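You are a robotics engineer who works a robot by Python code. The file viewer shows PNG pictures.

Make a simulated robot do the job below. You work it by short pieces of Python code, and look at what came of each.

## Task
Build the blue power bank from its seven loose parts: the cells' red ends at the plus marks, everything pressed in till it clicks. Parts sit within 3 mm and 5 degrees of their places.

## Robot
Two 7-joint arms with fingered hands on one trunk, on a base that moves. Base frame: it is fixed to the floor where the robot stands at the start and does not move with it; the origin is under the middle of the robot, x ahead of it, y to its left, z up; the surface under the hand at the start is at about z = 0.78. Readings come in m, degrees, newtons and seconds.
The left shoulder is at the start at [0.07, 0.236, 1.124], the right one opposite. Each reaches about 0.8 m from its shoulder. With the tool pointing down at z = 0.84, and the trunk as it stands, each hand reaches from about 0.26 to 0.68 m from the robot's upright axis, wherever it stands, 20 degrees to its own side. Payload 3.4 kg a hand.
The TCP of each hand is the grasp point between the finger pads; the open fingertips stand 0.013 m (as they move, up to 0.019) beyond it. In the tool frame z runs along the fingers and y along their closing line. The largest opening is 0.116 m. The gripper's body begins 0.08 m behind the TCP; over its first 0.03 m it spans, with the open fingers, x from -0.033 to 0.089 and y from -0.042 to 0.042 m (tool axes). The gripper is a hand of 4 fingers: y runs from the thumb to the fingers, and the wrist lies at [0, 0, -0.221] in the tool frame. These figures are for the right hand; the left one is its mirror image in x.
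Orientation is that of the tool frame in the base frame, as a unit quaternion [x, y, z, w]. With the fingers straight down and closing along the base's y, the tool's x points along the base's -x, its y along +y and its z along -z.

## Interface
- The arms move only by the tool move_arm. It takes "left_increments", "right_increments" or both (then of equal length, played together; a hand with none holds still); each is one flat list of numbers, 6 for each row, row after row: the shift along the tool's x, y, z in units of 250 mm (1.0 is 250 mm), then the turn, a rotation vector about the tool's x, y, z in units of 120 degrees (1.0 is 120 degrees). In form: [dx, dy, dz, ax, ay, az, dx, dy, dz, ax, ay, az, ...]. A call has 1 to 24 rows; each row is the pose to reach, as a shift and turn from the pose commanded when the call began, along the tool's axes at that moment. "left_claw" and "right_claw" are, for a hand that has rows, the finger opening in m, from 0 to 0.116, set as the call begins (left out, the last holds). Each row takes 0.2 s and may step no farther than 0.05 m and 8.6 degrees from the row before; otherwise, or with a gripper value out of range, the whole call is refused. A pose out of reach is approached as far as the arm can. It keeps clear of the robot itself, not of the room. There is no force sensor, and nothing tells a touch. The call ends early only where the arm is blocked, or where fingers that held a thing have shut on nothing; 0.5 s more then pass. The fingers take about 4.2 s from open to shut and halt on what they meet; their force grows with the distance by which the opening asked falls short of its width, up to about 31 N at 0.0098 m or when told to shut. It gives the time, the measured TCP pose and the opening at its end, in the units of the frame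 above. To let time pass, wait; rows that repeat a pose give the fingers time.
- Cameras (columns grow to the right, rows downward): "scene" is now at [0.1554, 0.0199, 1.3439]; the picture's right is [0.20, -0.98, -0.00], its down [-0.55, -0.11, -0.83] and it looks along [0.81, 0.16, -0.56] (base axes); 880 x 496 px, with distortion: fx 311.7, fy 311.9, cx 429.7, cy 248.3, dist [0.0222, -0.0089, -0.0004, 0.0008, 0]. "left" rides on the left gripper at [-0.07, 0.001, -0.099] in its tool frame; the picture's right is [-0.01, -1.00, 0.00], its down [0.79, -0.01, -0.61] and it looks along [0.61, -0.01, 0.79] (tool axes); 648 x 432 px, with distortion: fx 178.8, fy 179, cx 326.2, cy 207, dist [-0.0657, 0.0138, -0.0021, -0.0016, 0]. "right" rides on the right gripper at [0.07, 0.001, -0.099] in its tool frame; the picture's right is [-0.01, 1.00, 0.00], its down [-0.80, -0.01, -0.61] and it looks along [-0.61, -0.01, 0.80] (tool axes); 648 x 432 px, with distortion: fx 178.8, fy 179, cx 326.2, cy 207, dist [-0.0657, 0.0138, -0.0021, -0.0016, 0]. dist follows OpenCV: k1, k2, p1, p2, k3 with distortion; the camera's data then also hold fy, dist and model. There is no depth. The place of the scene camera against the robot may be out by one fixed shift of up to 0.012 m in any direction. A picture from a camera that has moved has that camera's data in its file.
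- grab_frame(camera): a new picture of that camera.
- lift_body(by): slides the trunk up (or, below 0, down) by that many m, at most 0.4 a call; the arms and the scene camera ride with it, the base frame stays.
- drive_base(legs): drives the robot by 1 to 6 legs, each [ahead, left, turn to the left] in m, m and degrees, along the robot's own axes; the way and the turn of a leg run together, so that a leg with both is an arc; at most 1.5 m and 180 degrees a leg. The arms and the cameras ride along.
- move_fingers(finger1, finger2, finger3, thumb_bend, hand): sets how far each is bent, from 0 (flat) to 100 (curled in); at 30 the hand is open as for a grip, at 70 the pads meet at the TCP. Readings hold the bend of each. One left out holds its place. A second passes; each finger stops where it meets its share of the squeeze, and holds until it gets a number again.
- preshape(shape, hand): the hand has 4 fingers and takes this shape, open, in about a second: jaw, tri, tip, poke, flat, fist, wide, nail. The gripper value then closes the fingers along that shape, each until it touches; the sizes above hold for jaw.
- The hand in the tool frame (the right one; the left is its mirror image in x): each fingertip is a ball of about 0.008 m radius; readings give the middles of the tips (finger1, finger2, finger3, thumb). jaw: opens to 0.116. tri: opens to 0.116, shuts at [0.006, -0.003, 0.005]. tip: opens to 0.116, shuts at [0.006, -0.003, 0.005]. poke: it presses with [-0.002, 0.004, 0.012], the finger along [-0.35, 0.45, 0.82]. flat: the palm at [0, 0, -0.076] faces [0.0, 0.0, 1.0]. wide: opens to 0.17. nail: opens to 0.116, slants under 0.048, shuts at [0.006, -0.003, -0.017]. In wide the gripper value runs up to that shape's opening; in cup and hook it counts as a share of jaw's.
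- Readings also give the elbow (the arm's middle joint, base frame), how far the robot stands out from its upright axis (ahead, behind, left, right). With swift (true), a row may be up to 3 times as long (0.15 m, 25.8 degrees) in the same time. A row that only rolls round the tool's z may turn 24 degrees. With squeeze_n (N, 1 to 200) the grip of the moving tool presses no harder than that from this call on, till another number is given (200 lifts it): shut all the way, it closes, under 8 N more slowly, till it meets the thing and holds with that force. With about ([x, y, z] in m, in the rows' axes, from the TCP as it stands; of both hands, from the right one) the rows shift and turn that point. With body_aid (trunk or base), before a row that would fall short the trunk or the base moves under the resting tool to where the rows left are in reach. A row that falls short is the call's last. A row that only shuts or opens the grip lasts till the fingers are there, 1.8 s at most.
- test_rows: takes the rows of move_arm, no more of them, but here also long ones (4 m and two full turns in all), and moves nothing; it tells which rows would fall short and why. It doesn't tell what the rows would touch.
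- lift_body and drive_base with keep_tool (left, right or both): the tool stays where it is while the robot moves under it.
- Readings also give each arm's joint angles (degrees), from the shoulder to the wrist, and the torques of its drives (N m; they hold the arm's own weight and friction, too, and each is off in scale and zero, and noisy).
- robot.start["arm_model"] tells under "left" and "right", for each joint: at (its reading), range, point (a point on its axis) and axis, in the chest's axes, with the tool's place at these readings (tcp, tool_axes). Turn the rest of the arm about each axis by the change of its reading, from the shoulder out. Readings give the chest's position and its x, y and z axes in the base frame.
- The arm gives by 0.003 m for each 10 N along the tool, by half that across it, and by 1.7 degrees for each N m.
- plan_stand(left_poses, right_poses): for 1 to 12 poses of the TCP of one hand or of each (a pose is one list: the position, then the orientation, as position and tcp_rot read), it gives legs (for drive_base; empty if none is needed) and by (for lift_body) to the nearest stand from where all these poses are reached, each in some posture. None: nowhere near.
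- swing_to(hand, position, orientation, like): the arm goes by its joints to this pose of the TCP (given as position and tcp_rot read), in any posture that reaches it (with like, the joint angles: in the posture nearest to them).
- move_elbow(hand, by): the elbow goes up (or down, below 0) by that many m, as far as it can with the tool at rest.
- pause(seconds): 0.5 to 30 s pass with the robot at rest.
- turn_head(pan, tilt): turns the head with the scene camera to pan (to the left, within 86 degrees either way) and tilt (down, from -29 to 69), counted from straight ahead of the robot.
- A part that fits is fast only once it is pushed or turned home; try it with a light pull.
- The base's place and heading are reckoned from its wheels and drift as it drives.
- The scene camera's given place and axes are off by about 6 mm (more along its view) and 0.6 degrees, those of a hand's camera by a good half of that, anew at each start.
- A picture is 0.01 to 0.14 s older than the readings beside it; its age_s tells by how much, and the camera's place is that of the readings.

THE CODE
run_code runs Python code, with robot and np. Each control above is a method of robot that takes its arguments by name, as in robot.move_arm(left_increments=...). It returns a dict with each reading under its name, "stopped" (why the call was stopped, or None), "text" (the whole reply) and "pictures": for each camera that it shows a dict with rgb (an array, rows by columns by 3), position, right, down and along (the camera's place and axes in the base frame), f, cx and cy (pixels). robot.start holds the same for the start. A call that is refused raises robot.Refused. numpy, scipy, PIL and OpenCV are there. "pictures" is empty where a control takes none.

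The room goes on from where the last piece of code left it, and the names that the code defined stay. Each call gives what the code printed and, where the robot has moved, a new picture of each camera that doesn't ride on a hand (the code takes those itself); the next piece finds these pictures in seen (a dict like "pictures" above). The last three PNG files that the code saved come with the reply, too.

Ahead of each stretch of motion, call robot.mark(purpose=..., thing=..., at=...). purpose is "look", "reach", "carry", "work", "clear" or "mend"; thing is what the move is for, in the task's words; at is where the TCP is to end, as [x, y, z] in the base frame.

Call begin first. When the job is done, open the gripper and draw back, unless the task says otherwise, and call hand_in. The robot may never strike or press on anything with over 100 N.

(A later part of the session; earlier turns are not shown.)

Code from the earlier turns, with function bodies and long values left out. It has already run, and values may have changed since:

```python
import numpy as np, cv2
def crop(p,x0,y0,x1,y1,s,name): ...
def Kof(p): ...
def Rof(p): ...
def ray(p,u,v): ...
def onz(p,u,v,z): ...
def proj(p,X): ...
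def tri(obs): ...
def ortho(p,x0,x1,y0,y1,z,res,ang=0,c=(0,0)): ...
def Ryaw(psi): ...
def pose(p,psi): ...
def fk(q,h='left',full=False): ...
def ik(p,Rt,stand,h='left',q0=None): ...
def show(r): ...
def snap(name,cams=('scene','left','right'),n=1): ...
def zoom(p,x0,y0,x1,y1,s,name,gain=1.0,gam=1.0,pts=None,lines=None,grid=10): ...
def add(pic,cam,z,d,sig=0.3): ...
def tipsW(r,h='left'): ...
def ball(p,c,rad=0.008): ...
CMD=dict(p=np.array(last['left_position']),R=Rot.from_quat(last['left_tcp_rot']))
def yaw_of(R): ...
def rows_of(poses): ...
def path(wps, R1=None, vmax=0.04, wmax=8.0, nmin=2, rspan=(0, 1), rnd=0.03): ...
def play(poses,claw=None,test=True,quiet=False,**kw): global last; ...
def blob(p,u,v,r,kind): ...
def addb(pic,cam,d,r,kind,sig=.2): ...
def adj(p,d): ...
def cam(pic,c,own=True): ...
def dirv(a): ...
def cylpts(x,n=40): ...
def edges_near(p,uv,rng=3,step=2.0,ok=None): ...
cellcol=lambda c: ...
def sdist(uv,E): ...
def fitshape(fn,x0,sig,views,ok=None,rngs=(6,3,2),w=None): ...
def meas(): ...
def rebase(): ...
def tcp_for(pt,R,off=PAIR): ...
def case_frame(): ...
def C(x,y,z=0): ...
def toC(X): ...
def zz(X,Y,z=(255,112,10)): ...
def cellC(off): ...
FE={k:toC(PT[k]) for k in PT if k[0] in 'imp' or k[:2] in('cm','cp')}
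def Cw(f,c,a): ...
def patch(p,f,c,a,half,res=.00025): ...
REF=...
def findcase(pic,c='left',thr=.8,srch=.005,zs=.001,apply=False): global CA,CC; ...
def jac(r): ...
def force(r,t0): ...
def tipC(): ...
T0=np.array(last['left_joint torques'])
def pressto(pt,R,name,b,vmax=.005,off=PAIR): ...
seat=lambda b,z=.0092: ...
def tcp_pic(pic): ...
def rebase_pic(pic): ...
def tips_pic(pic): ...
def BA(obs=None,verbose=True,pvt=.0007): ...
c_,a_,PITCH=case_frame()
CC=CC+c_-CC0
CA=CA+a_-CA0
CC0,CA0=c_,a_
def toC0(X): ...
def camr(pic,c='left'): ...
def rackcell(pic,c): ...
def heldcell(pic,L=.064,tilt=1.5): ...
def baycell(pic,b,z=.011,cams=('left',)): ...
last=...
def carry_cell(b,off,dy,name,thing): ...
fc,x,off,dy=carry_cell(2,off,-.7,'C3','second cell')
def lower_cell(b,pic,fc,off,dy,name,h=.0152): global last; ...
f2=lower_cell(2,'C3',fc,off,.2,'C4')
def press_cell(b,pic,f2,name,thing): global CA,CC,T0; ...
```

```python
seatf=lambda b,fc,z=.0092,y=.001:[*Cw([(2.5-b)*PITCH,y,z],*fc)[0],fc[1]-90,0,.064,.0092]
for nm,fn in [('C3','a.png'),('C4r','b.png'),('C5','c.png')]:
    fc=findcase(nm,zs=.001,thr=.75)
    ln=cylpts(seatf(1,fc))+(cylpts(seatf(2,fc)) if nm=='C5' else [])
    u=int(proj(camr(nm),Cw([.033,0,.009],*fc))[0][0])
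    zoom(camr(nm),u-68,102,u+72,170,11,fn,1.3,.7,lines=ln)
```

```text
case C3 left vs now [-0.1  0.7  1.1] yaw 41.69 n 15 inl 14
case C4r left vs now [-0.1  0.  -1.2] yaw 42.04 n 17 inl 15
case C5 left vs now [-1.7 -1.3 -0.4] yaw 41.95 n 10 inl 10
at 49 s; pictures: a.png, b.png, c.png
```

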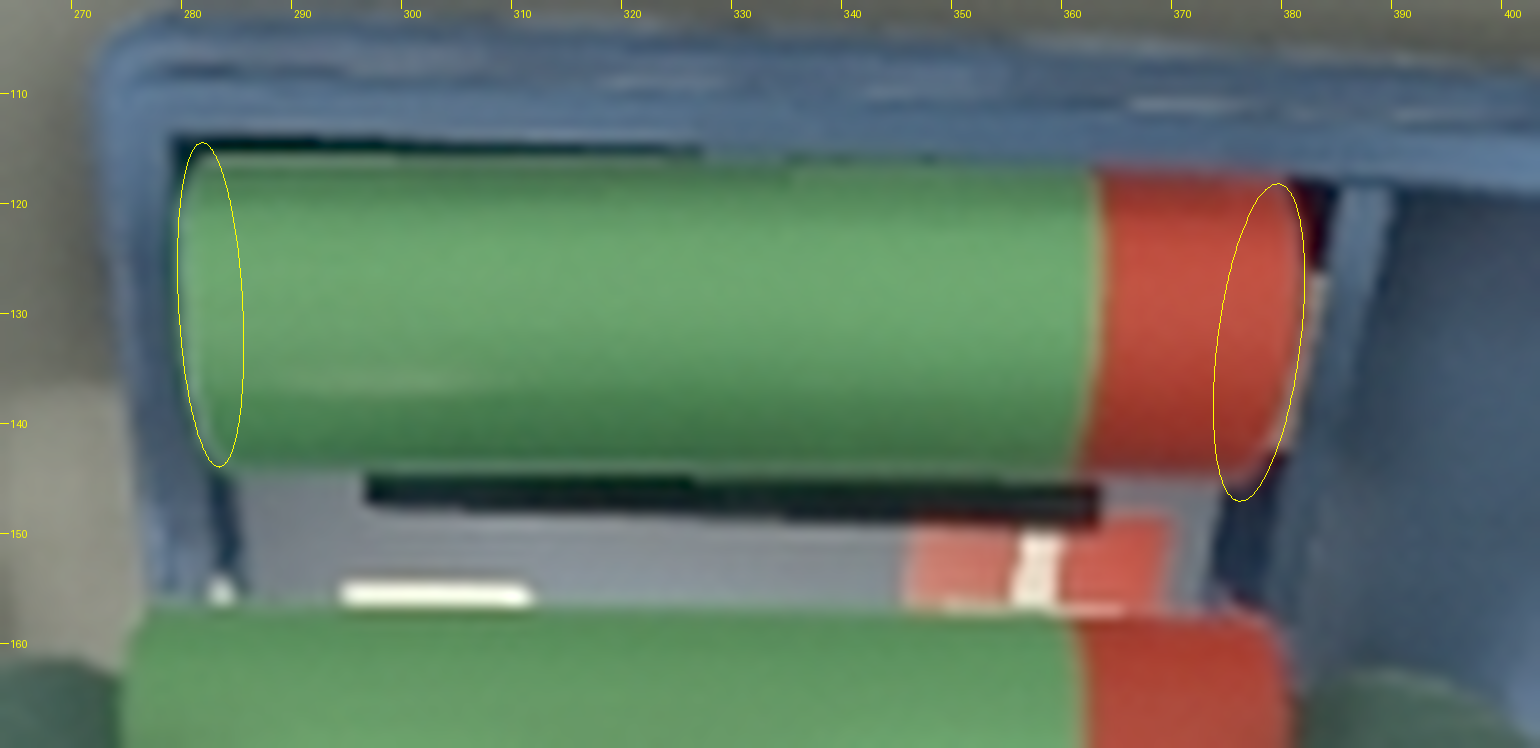

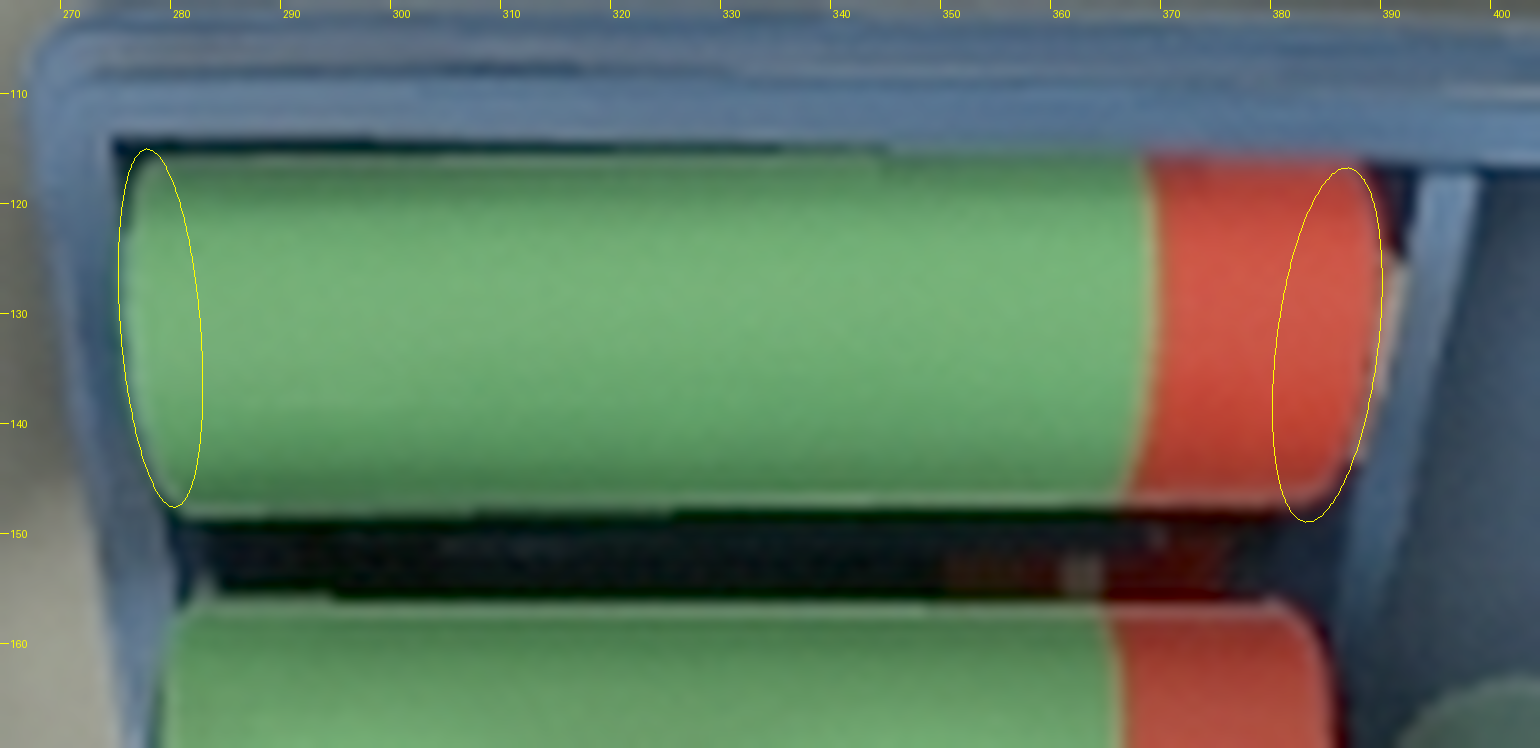

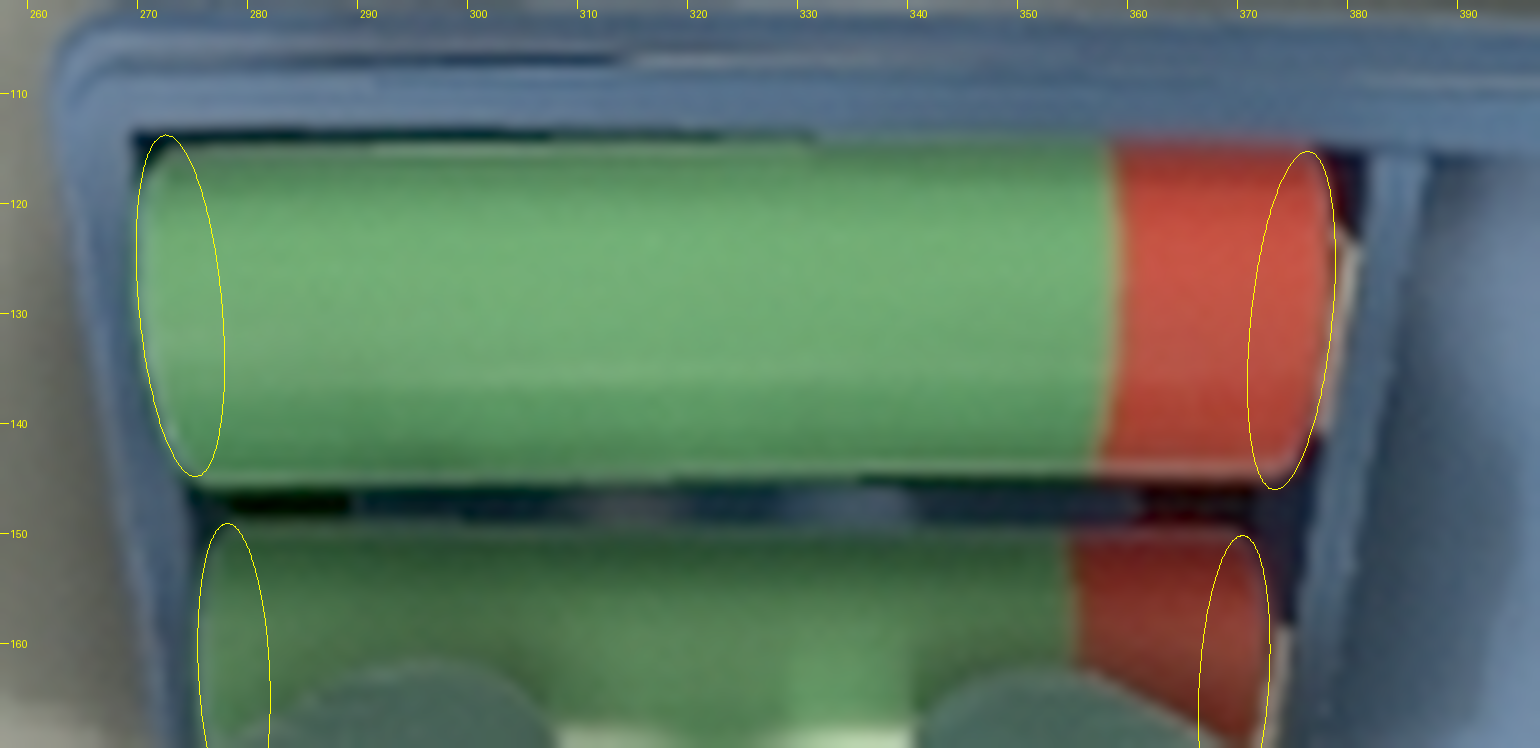

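```python
def fetch_cell(c,psi,nm,thing):
    global last,CC,CA
    Rg=Ryaw(psi); g=tcp_for([*c,.801],Rg)
    robot.mark(purpose='reach',thing=thing,at=list(map(float,g)))
    ps=path([CMD['p']+[0,0,.022]],vmax=.015); play(ps,test=False,quiet=True)
    rebase(); play(path([CMD['p']+[0,0,.05],g+[0,0,.075],g+[0,0,.028]],Rg,vmax=.04,rspan=(.05,.9),rnd=.04),claw=.088)
    snap(nm+'0',n=3); xc=rackcell(nm+'0',c)
    findcase(nm+'0','right',zs=.0001); fs=findcase(nm+'0','scene',zs=.0001)
    zoom(camr(nm+'0','right'),442,38,550,152,9,'b.png',1.5,.8)
    Rg=Ryaw(xc[3]-90 if psi<0 else xc[3]+90); rebase_pic(nm+'0')
    assert np.linalg.norm(xc[:2]-c)<.006
    play(path([tcp_for(xc[:3]+[0,0,.004],Rg)],Rg,vmax=.018),test=False,quiet=True)
    snap(nm+'1',cams=('left',),n=2); x,off,dy=heldcell(nm+'1')
    if abs(off[0]+.019)<.002 and abs(off[2]-.009)<.002:
        last=robot.move_fingers(finger1=53,thumb_bend=49,hand='left'); show(last)
        snap(nm+'2',cams=('left',),n=2); x,off,dy=heldcell(nm+'2')
        zoom(camr(nm+'2'),220,110,430,250,5,'a.png',1.2,.8,lines=cylpts(x))
    return off,dy,fs
off,dy,fs=fetch_cell(np.array([.4138,.3838]),-47.9,'B','third cell')
```

```text
err mm [ 0.9 -1.4  2.1] deg [ 0.15 -0.07 -0.34] yaw 41.73 stopped None
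test: 16 every row is in reach
left fingertips at the last pose, as now bent (base frame): [[0.424, 0.395, 0.828], [0.399, 0.423, 0.827], [0.374, 0.401, 0.827], [0.399, 0.373, 0.828]]
t 54.8 stopped None pos [0.399, 0.3975, 0.8323] rot [0.405, 0.914, 0.0, -0.001] w 0.0876
  q [69.6, 109.1, -87.3, 124.1, -94.0, 72.5, -136.4] tq [2.95, 3.27, 5.72, 0.39, 0.01, 0.09, -0.03]
  tips [[-0.019, 0.0527, 0.0054], [0.0185, 0.0521, 0.0048], [0.019, -0.0525, 0.0045], [-0.0183, -0.052, 0.005]] bend [40.0, 40.0, 40.0, 40.0]
  err mm [-2.2 -0.2 -1.7] deg [0.05 0.1  0.1 ] yaw -47.8 stopped None
rack [ 0.4133  0.3837  0.7964 41.671   0.0001  0.064   0.0092] [(128, 0.19)]
case B0 right vs now [-1.  0. -0.] yaw 41.98 n 8 inl 8
case B0 scene vs now [ 0.4 -0.8 -0. ] yaw 41.91 n 7 inl 7
  err mm [ 1.   1.6 -0.9] deg [-0.1   0.05  0.02] yaw -48.31 stopped None
held [(133, 0.18)] in tool [-0.018   0.0004  0.0093] dyaw -0.53 tilt -1.4
t 57.0 stopped None pos [0.4016, 0.399, 0.8047] rot [0.409, 0.912, -0.001, 0.0] w 0.0608
  q [67.2, 106.5, -89.9, 122.2, -96.5, 68.1, -135.7] tq [3.19, 4.57, 5.63, 0.36, 0.01, -0.02, -0.09]
  tips [[-0.0191, 0.035, 0.0045], [0.0185, 0.0521, 0.0048], [0.019, -0.0525, 0.0045], [-0.0183, -0.0403, 0.0048]] bend [51.0, 40.0, 40.0, 47.0]
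held [(142, 0.19)] in tool [-0.0184 -0.0016  0.0087] dyaw 0.38 tilt -2.6
at 59 s; pictures: scene, b.png, a.png
```

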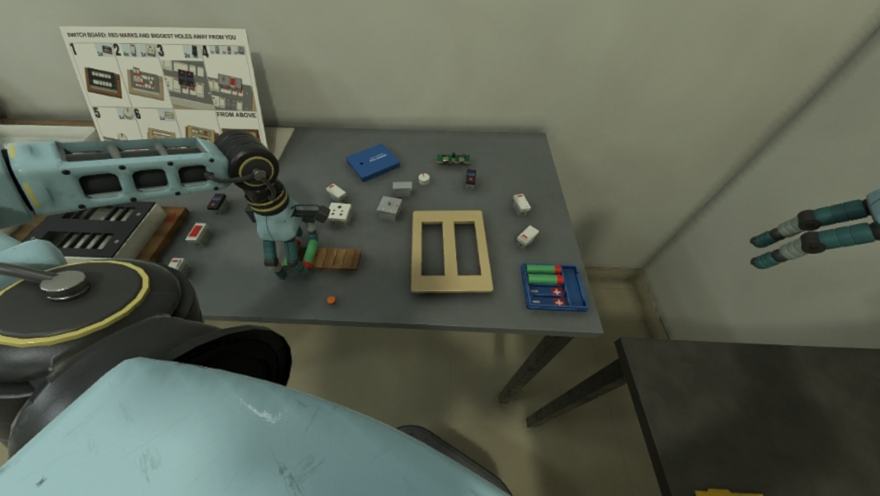

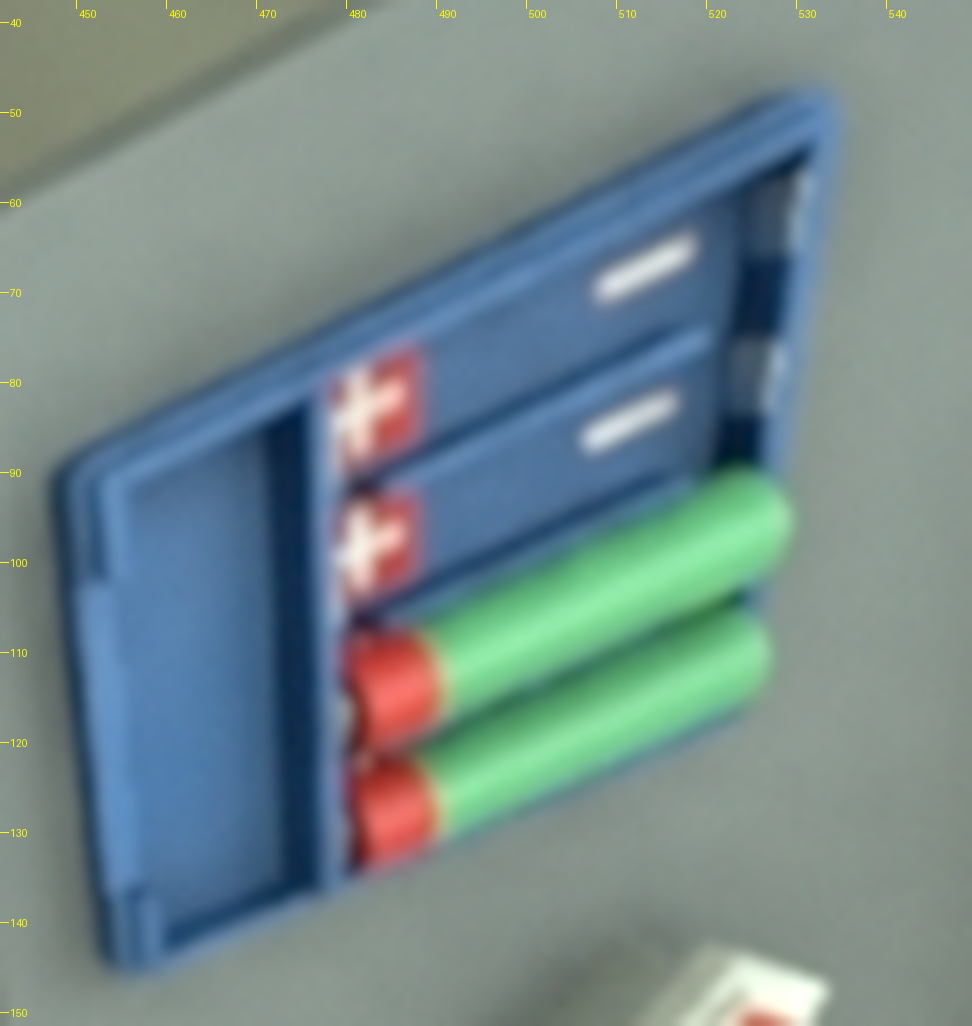

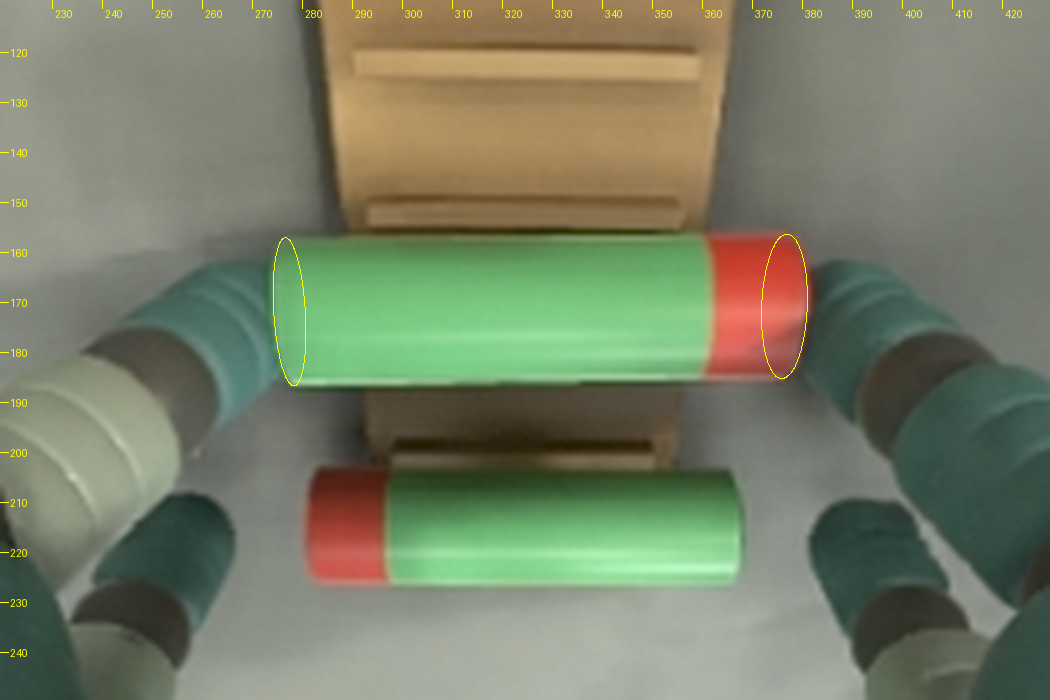

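```python
fr=findcase('B0','right',zs=.0001)
def band(x,s=.012):
    a,b=cylpts(x); return [a,b,a+(b-a)*s/x[5]]
zoom(camr('B0','right'),465,80,540,140,16,'a.png',1.5,.8,lines=band(seatf(1,fr))+band(seatf(2,fr)))
zoom(camr('B0','right'),465,80,540,140,16,'b.png',1.5,.8,lines=band(seatf(1,fr,.0125))+band(seatf(2,fr,.0125)))
zoom(camr('B0','scene'),510,255,595,315,14,'c.png',1.5,.8,lines=band(seatf(1,fs))+band(seatf(2,fs)))
```

```text
case B0 right vs now [-1.  0. -0.] yaw 41.98 n 8 inl 8
at 59 s; pictures: a.png, b.png, c.png
```

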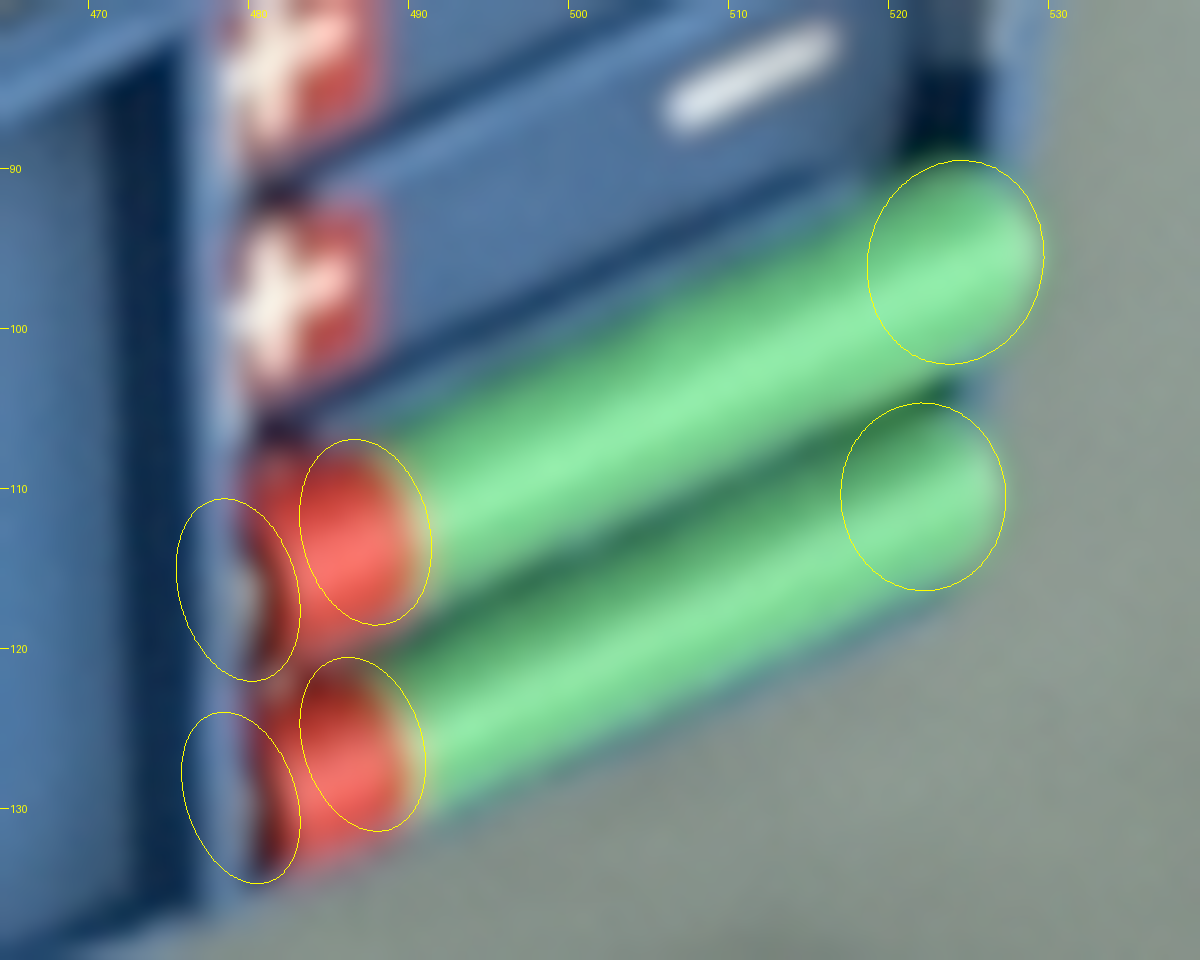

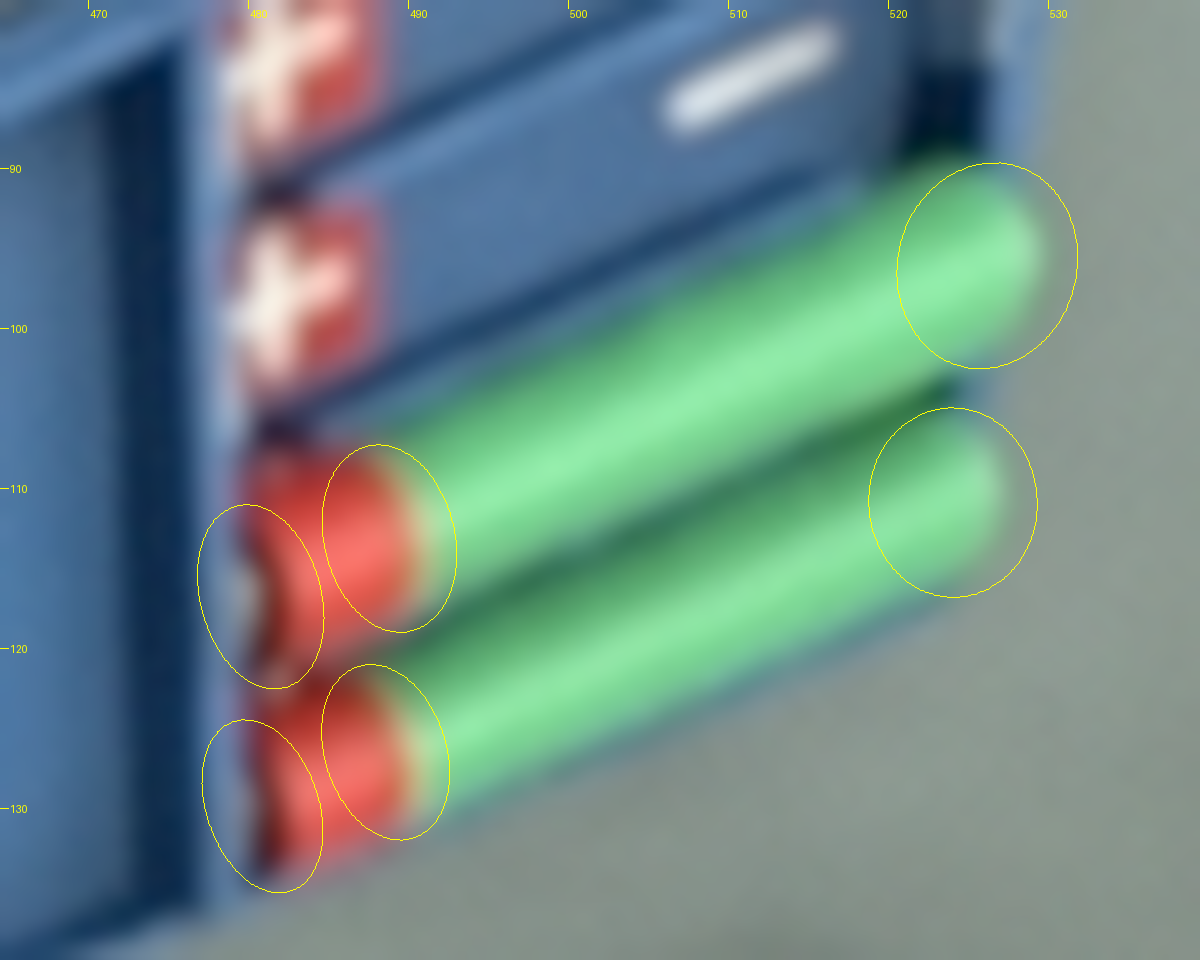

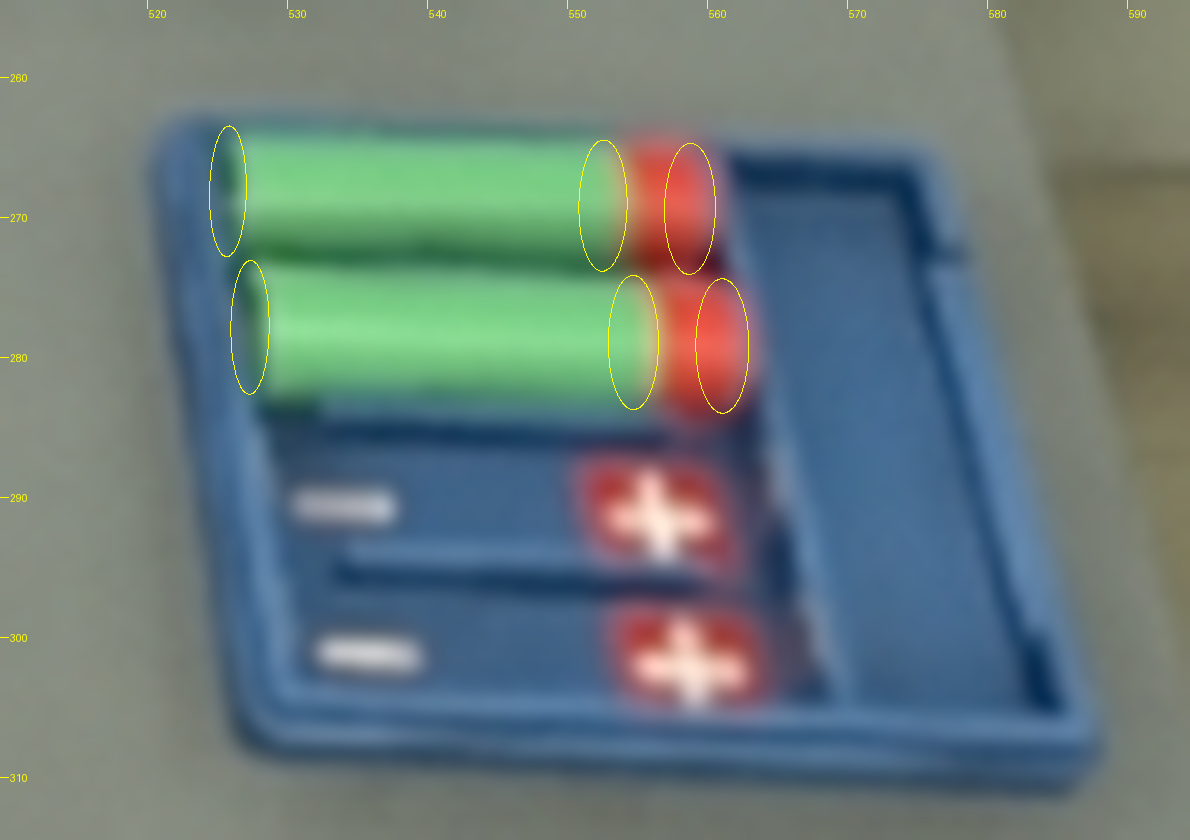

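```python
FE['notch_f']=np.array([.0265,-.0645,.0093]);FE['div_f']=np.array([.043,-.036,.0093]);FE['ofl']=np.array([.046,.038,.005]);FE['ofr']=np.array([.046,-.067,.005]);FE['onl']=np.array([-.045,.037,.0093])
fc3=findcase('C3',zs=.002); fc4=findcase('C4r',zs=.002)
REF['left']+= [('C3',*fc3,['ifl','ifr','notch_f','div_f','ofl','ofr','onl','m4','p4','div_n']),('C4r',*fc4,['ifl','ifr','notch_f','div_f','ofl','ofr','onl'])]
CC=C(0,-.0008)
fc,x,off,dy=carry_cell(3,off,.3,'B3','third cell')
zoom(camr('B3'),220,40,460,240,5,'a.png',1.2,.8,lines=cylpts(x)+[Cw([FE[k] for k in ['ifl','ifr','inr','inl','ifl']],*fc)])
```

```text
case C3 left vs now [-0.1  0.7  1.1] yaw 41.69 n 15 inl 14
case C4r left vs now [-0.1  0.  -1.2] yaw 42.04 n 17 inl 15
test: 18 every row is in reach
left fingertips at the last pose, as now bent (base frame): [[0.66, 0.028, 0.817], [0.621, 0.015, 0.817], [0.69, -0.063, 0.817], [0.711, -0.028, 0.817]]
t 64.4 stopped None pos [0.668, -0.011, 0.8218] rot [-0.357, 0.934, -0.001, 0.002] w 0.0607
  q [74.7, 13.5, -85.5, 86.0, -105.2, 89.5, 9.4] tq [12.5, -0.35, 6.45, 1.51, -0.04, 0.01, -0.08]
  tips [[-0.0185, 0.036, 0.0055], [0.0185, 0.0521, 0.0048], [0.019, -0.0525, 0.0045], [-0.0204, -0.0402, 0.0056]] bend [51.0, 40.0, 40.0, 48.0]
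  err mm [-0.4 -0.6  0.8] deg [-0.03 -0.26  0.07] yaw 41.84 stopped None
case B3 right vs now [-1.4 -1.3 -0. ] yaw 42.07 n 4 inl 4
case B3 scene vs now [0.4 0.2 0. ] yaw 42.12 n 4 inl 4
case B3 left vs now [-1.1  1.2  0.8] yaw 42.04 n 24 inl 16
held [(130, 0.19)] in tool [-0.0186 -0.0013  0.0084] dyaw 1.65 tilt -0.5
cell vs case [-11.4   0.   30.1] 1.36
at 64 s; pictures: scene, a.png
```

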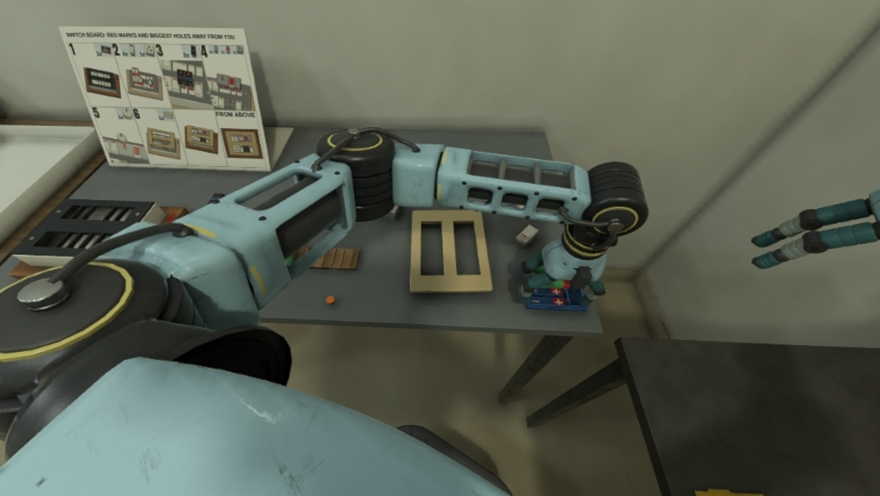

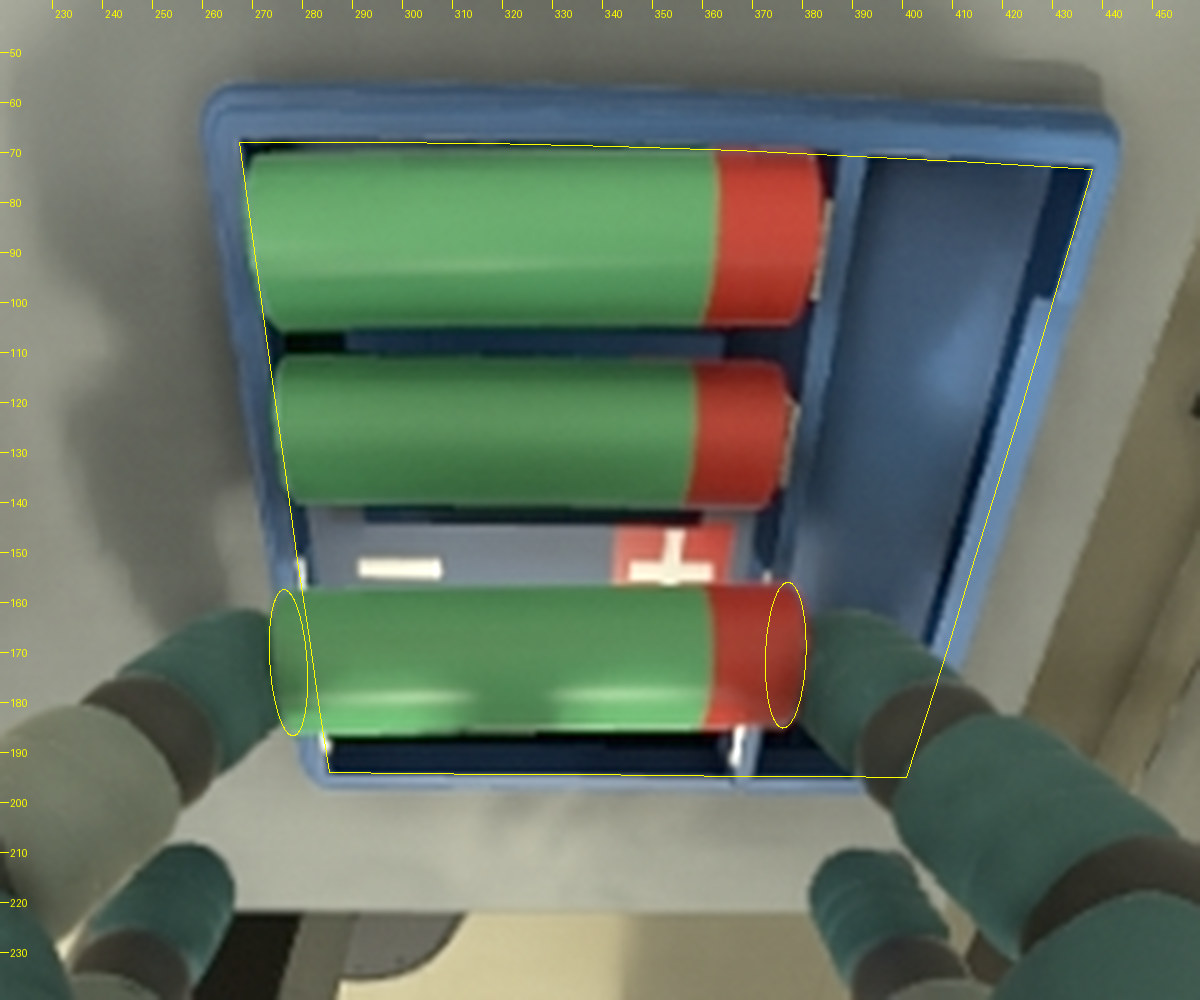

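```python
REF['left']+= [('B3',*fc,['ifl','ifr','notch_f','div_f','ofl','ofr','onl','div_n'])]
def lower_cell(b,pic,fc,off,dy,name,h=.0152,f1=38,th=43):
    global last
    Rp=Ryaw(fc[1]-dy); rebase_pic(pic)
    t=Cw([(2.5-b)*PITCH,.001,h],*fc)[0]
    play(path([tcp_for(t+[0,0,.008],Rp,off),tcp_for(t,Rp,off)],Rp,vmax=.005,rspan=(0,.5),rnd=.002),test=False,quiet=True); print(last['left_joint torques'])
    snap(name,cams=('left',),n=2); f2=findcase(name,zs=.0007); x,o2,d2=heldcell(name)
    rel=(toC(x[:3])-toC(f2[0]))*1000; print('cell vs case',np.round(rel,1),round(x[3]+90-f2[1],2))
    zoom(camr(name),220,0,480,230,5,'a.png',1.2,.8,lines=cylpts(x))
    if abs(rel[0]-(2.5-b)*PITCH*1000)<1.5 and abs(rel[1]-1)<1.2 and rel[2]<17.5:
        last=robot.move_fingers(finger1=f1,thumb_bend=th,hand='left'); show(last)
        snap(name+'r',n=2); f2=findcase(name+'r',zs=.0007); x=baycell(name+'r',b,.014)
        print('cell vs case',np.round((toC(x[:3])-toC(f2[0]))*1000,1))
        zoom(camr(name+'r'),220,0,480,230,5,'b.png',1.2,.8,lines=cylpts(x))
    return f2
f2=lower_cell(3,'B3',fc,off,1.55,'B4')
```

```text
err mm [ 3.3 -0.  -0.4] deg [-0.07 -0.15  0.12] yaw 40.6 stopped None
[12.47, -0.38, 6.23, 1.6, -0.11, -0.03, -0.04]
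case B4 left vs now [ 0.1  0.7 -0.3] yaw 42.05 n 36 inl 28
held [(74, 0.25)] in tool [-0.0189 -0.0013  0.0085] dyaw 2.4 tilt -0.2
cell vs case [-9.3  1.1 15.9] 0.99
at 66 s; pictures: scene, a.png
```

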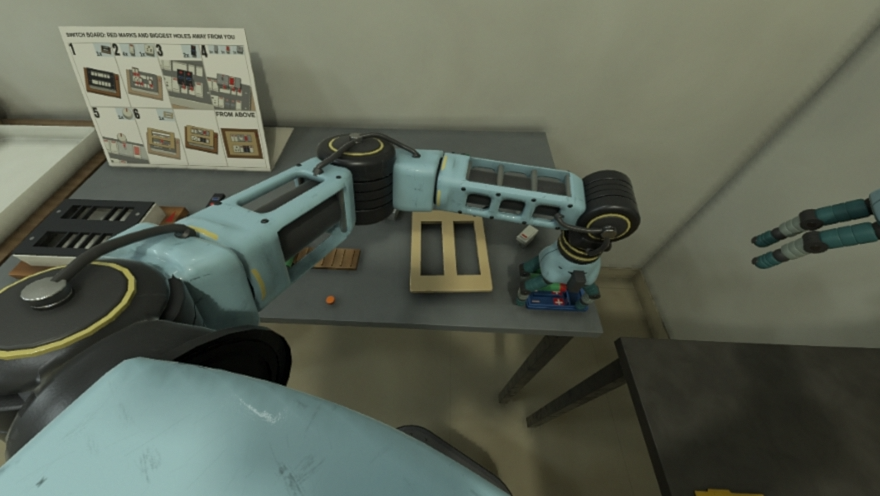

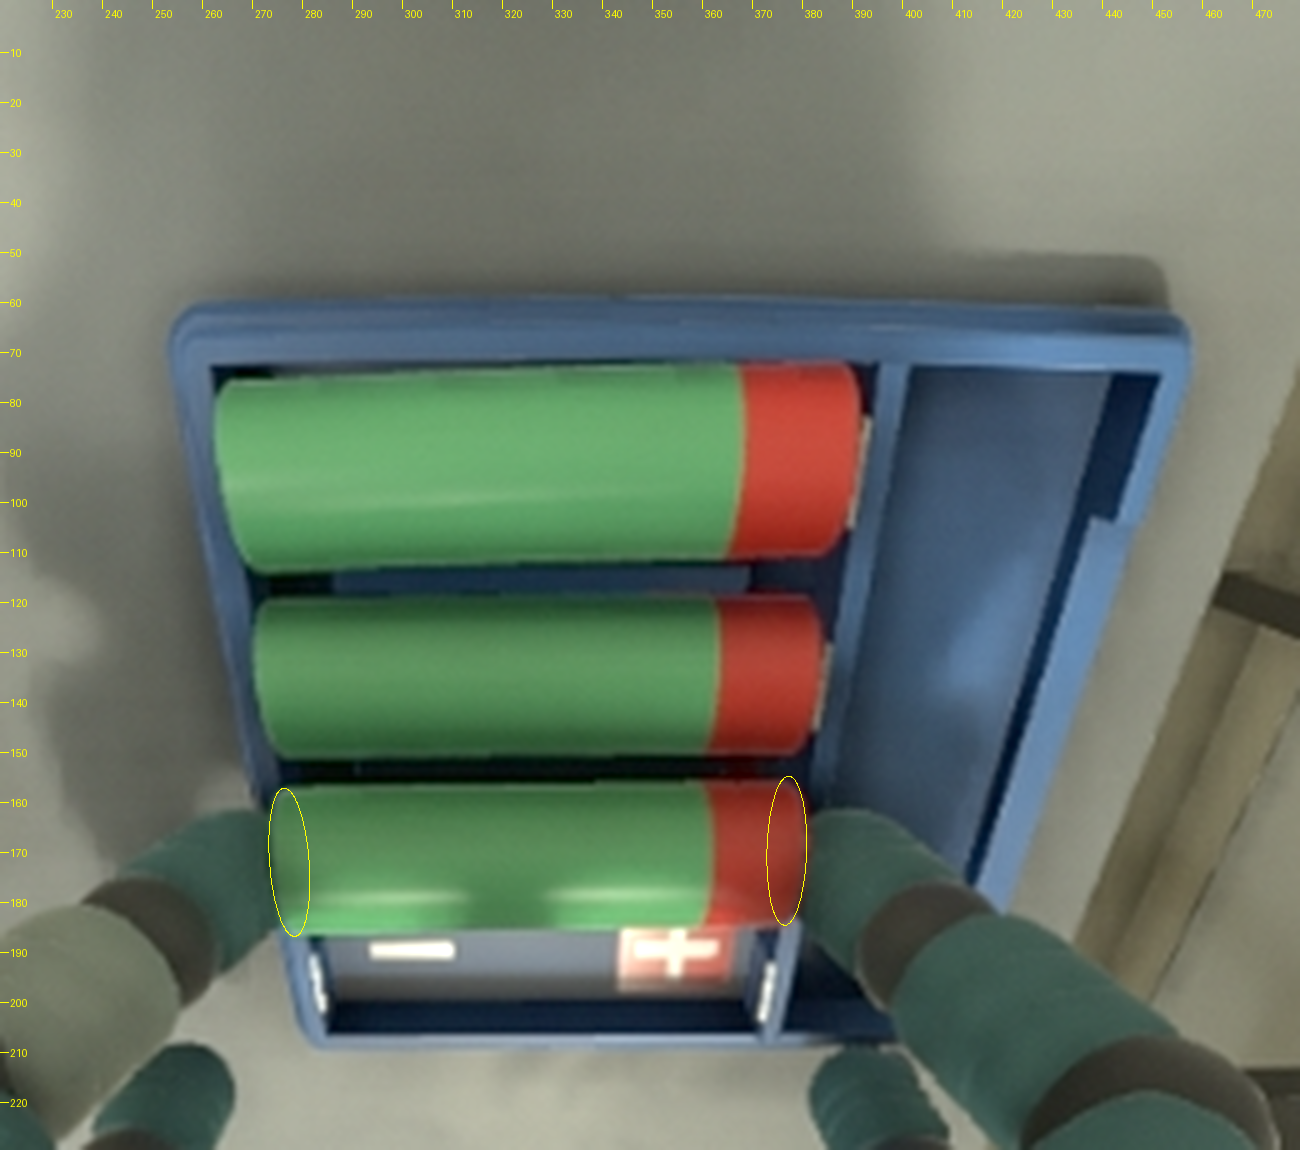

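```python
rebase_pic('B4'); x,off,dy=heldcell('B4'); Rp=Ryaw(f2[1]-2.0)
play(path([tcp_for(Cw([-.5*PITCH+.0003,.001,.0153],*f2)[0],Rp,off)],Rp,vmax=.005),test=False,quiet=True)
name='B5';b=3
snap(name,cams=('left',),n=2); f2=findcase(name,zs=.0007); x,o2,d2=heldcell(name)
rel=(toC(x[:3])-toC(f2[0]))*1000; print('cell vs case',np.round(rel,1),round(x[3]+90-f2[1],2))
if abs(rel[0]+11.1)<1.3 and abs(rel[1]-1)<1.2:
    last=robot.move_fingers(finger1=38,thumb_bend=43,hand='left'); show(last)
    snap(name+'r',n=2); f2=findcase(name+'r',zs=.0007); x=baycell(name+'r',b,.014)
    print('cell vs case',np.round((toC(x[:3])-toC(f2[0]))*1000,1))
    zoom(camr(name+'r'),220,0,480,230,5,'b.png',1.2,.8,lines=cylpts(x))
```

```text
held [(74, 0.25)] in tool [-0.0189 -0.0013  0.0085] dyaw 2.4 tilt -0.2
  err mm [ 0.5 -1.1 -0.3] deg [ 0.19 -0.18  0.19] yaw 40.24 stopped None
case B5 left vs now [-1.4 -1.   0.4] yaw 41.85 n 36 inl 28
held [(77, 0.23)] in tool [-0.0187 -0.0012  0.0086] dyaw 1.85 tilt -0.8
cell vs case [-10.4   1.1  15.2] 0.18
t 67.2 stopped None pos [0.6684, -0.0101, 0.8072] rot [-0.343, 0.939, 0.001, 0.002] w 0.0878
  q [73.6, 13.4, -86.6, 85.2, -106.1, 88.1, 7.4] tq [12.76, -0.85, 6.38, 1.45, -0.07, 0.01, -0.08]
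  tips [[-0.0193, 0.0556, 0.0045], [0.0185, 0.0521, 0.0048], [0.019, -0.0525, 0.0045], [-0.019, -0.0487, 0.0041]] bend [38.0, 40.0, 40.0, 43.0]
case B5r left vs now [-1.2  0.4  0.5] yaw 42.01 n 35 inl 27
bay 3 [-11.5   1.6  16.6] yaw 0.3 tilt -0.3 [(107, 0.32)]
cell vs case [-10.2   1.2  16.1]
at 67 s; pictures: scene, b.png
```

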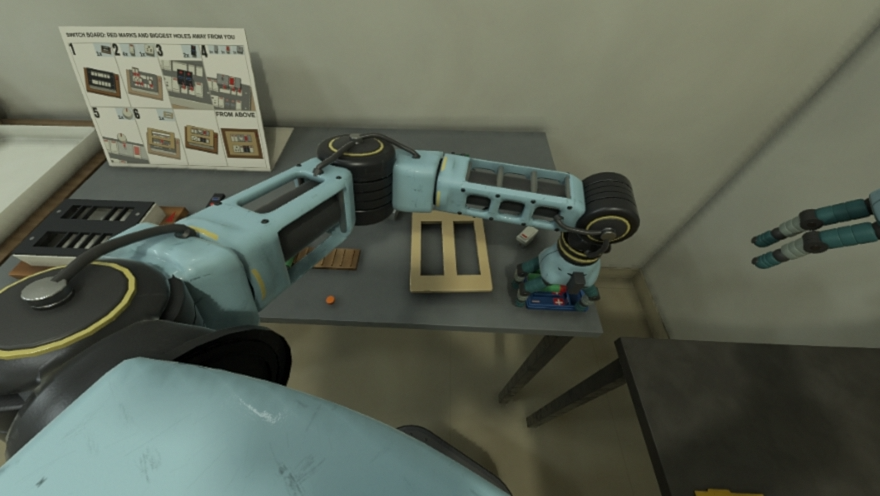

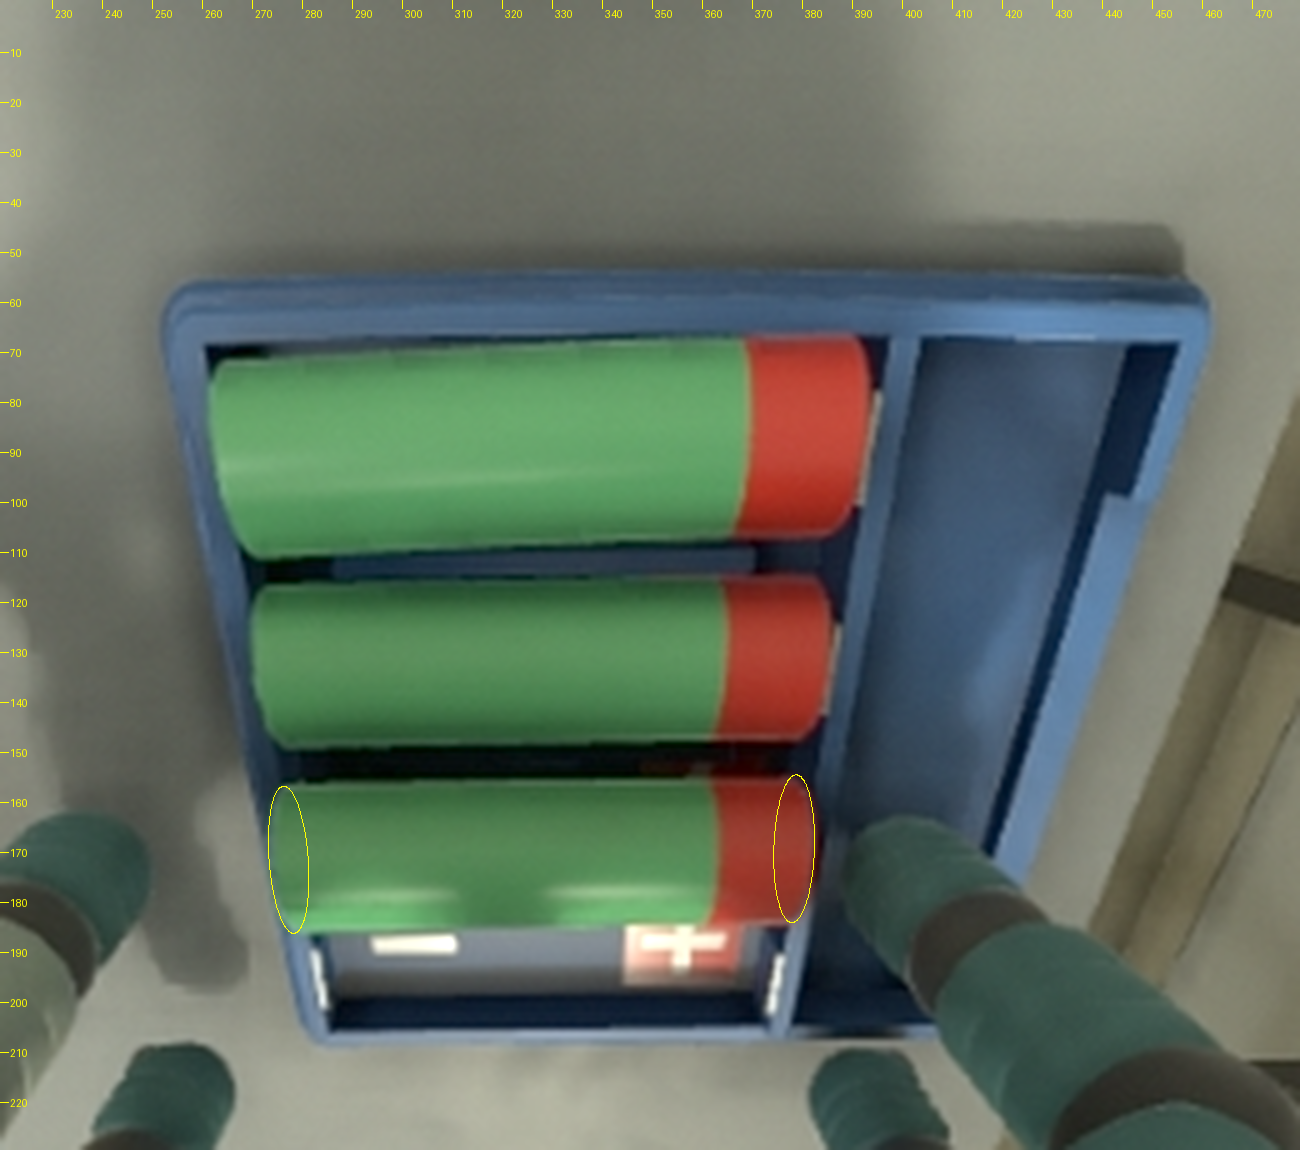

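```python
REF['left']+= [('B5r',*f2,['ifl','ifr','notch_f','div_f','ofl','ofr','onl','div_n'])]
press_cell(3,'B5r',f2,'B6','third cell')
fc=findcase('B6')
zoom(camr('B6'),220,30,480,230,5,'a.png',1.3,.75,lines=sum([cylpts(seatf(b,fc)) for b in (1,2,3)],[]))
```

```text
err mm [ 1.6  1.  -1.1] deg [-0.    0.   -0.17] yaw 41.84 stopped None
  err mm [ 1.5 -0.8 -1. ] deg [ 0.    0.   -0.32] yaw 41.69 stopped None
[[-9.8, 16.1, 35.5], [-9.9, -17.6, 35.7]] 0.0175
  err mm [2.1 0.2 8.9] deg [ 0.42 -0.45 -0.28] yaw 41.73 stopped None
tips [[-8.4, 16.4, 27.9], [-8.7, -17.4, 27.2]] F (array([-2. ,  1.7, 18.7]), 16.9)
case B6 left vs now [ 0.1 -0.8  0.8] yaw 42.16 n 30 inl 20
bay 3 [-11.5   1.1   7.4] yaw -0.0 tilt -0.2 [(76, 0.1)]
   rel [-11.6   1.9   6.6]
bay 2 [11.8 -0.1 10.5] yaw 0.2 tilt -0.2 [(133, 0.22)]
case B6 left vs now [ 0.1 -0.8  0.8] yaw 42.18 n 27 inl 20
at 73 s; pictures: scene, a.png
```

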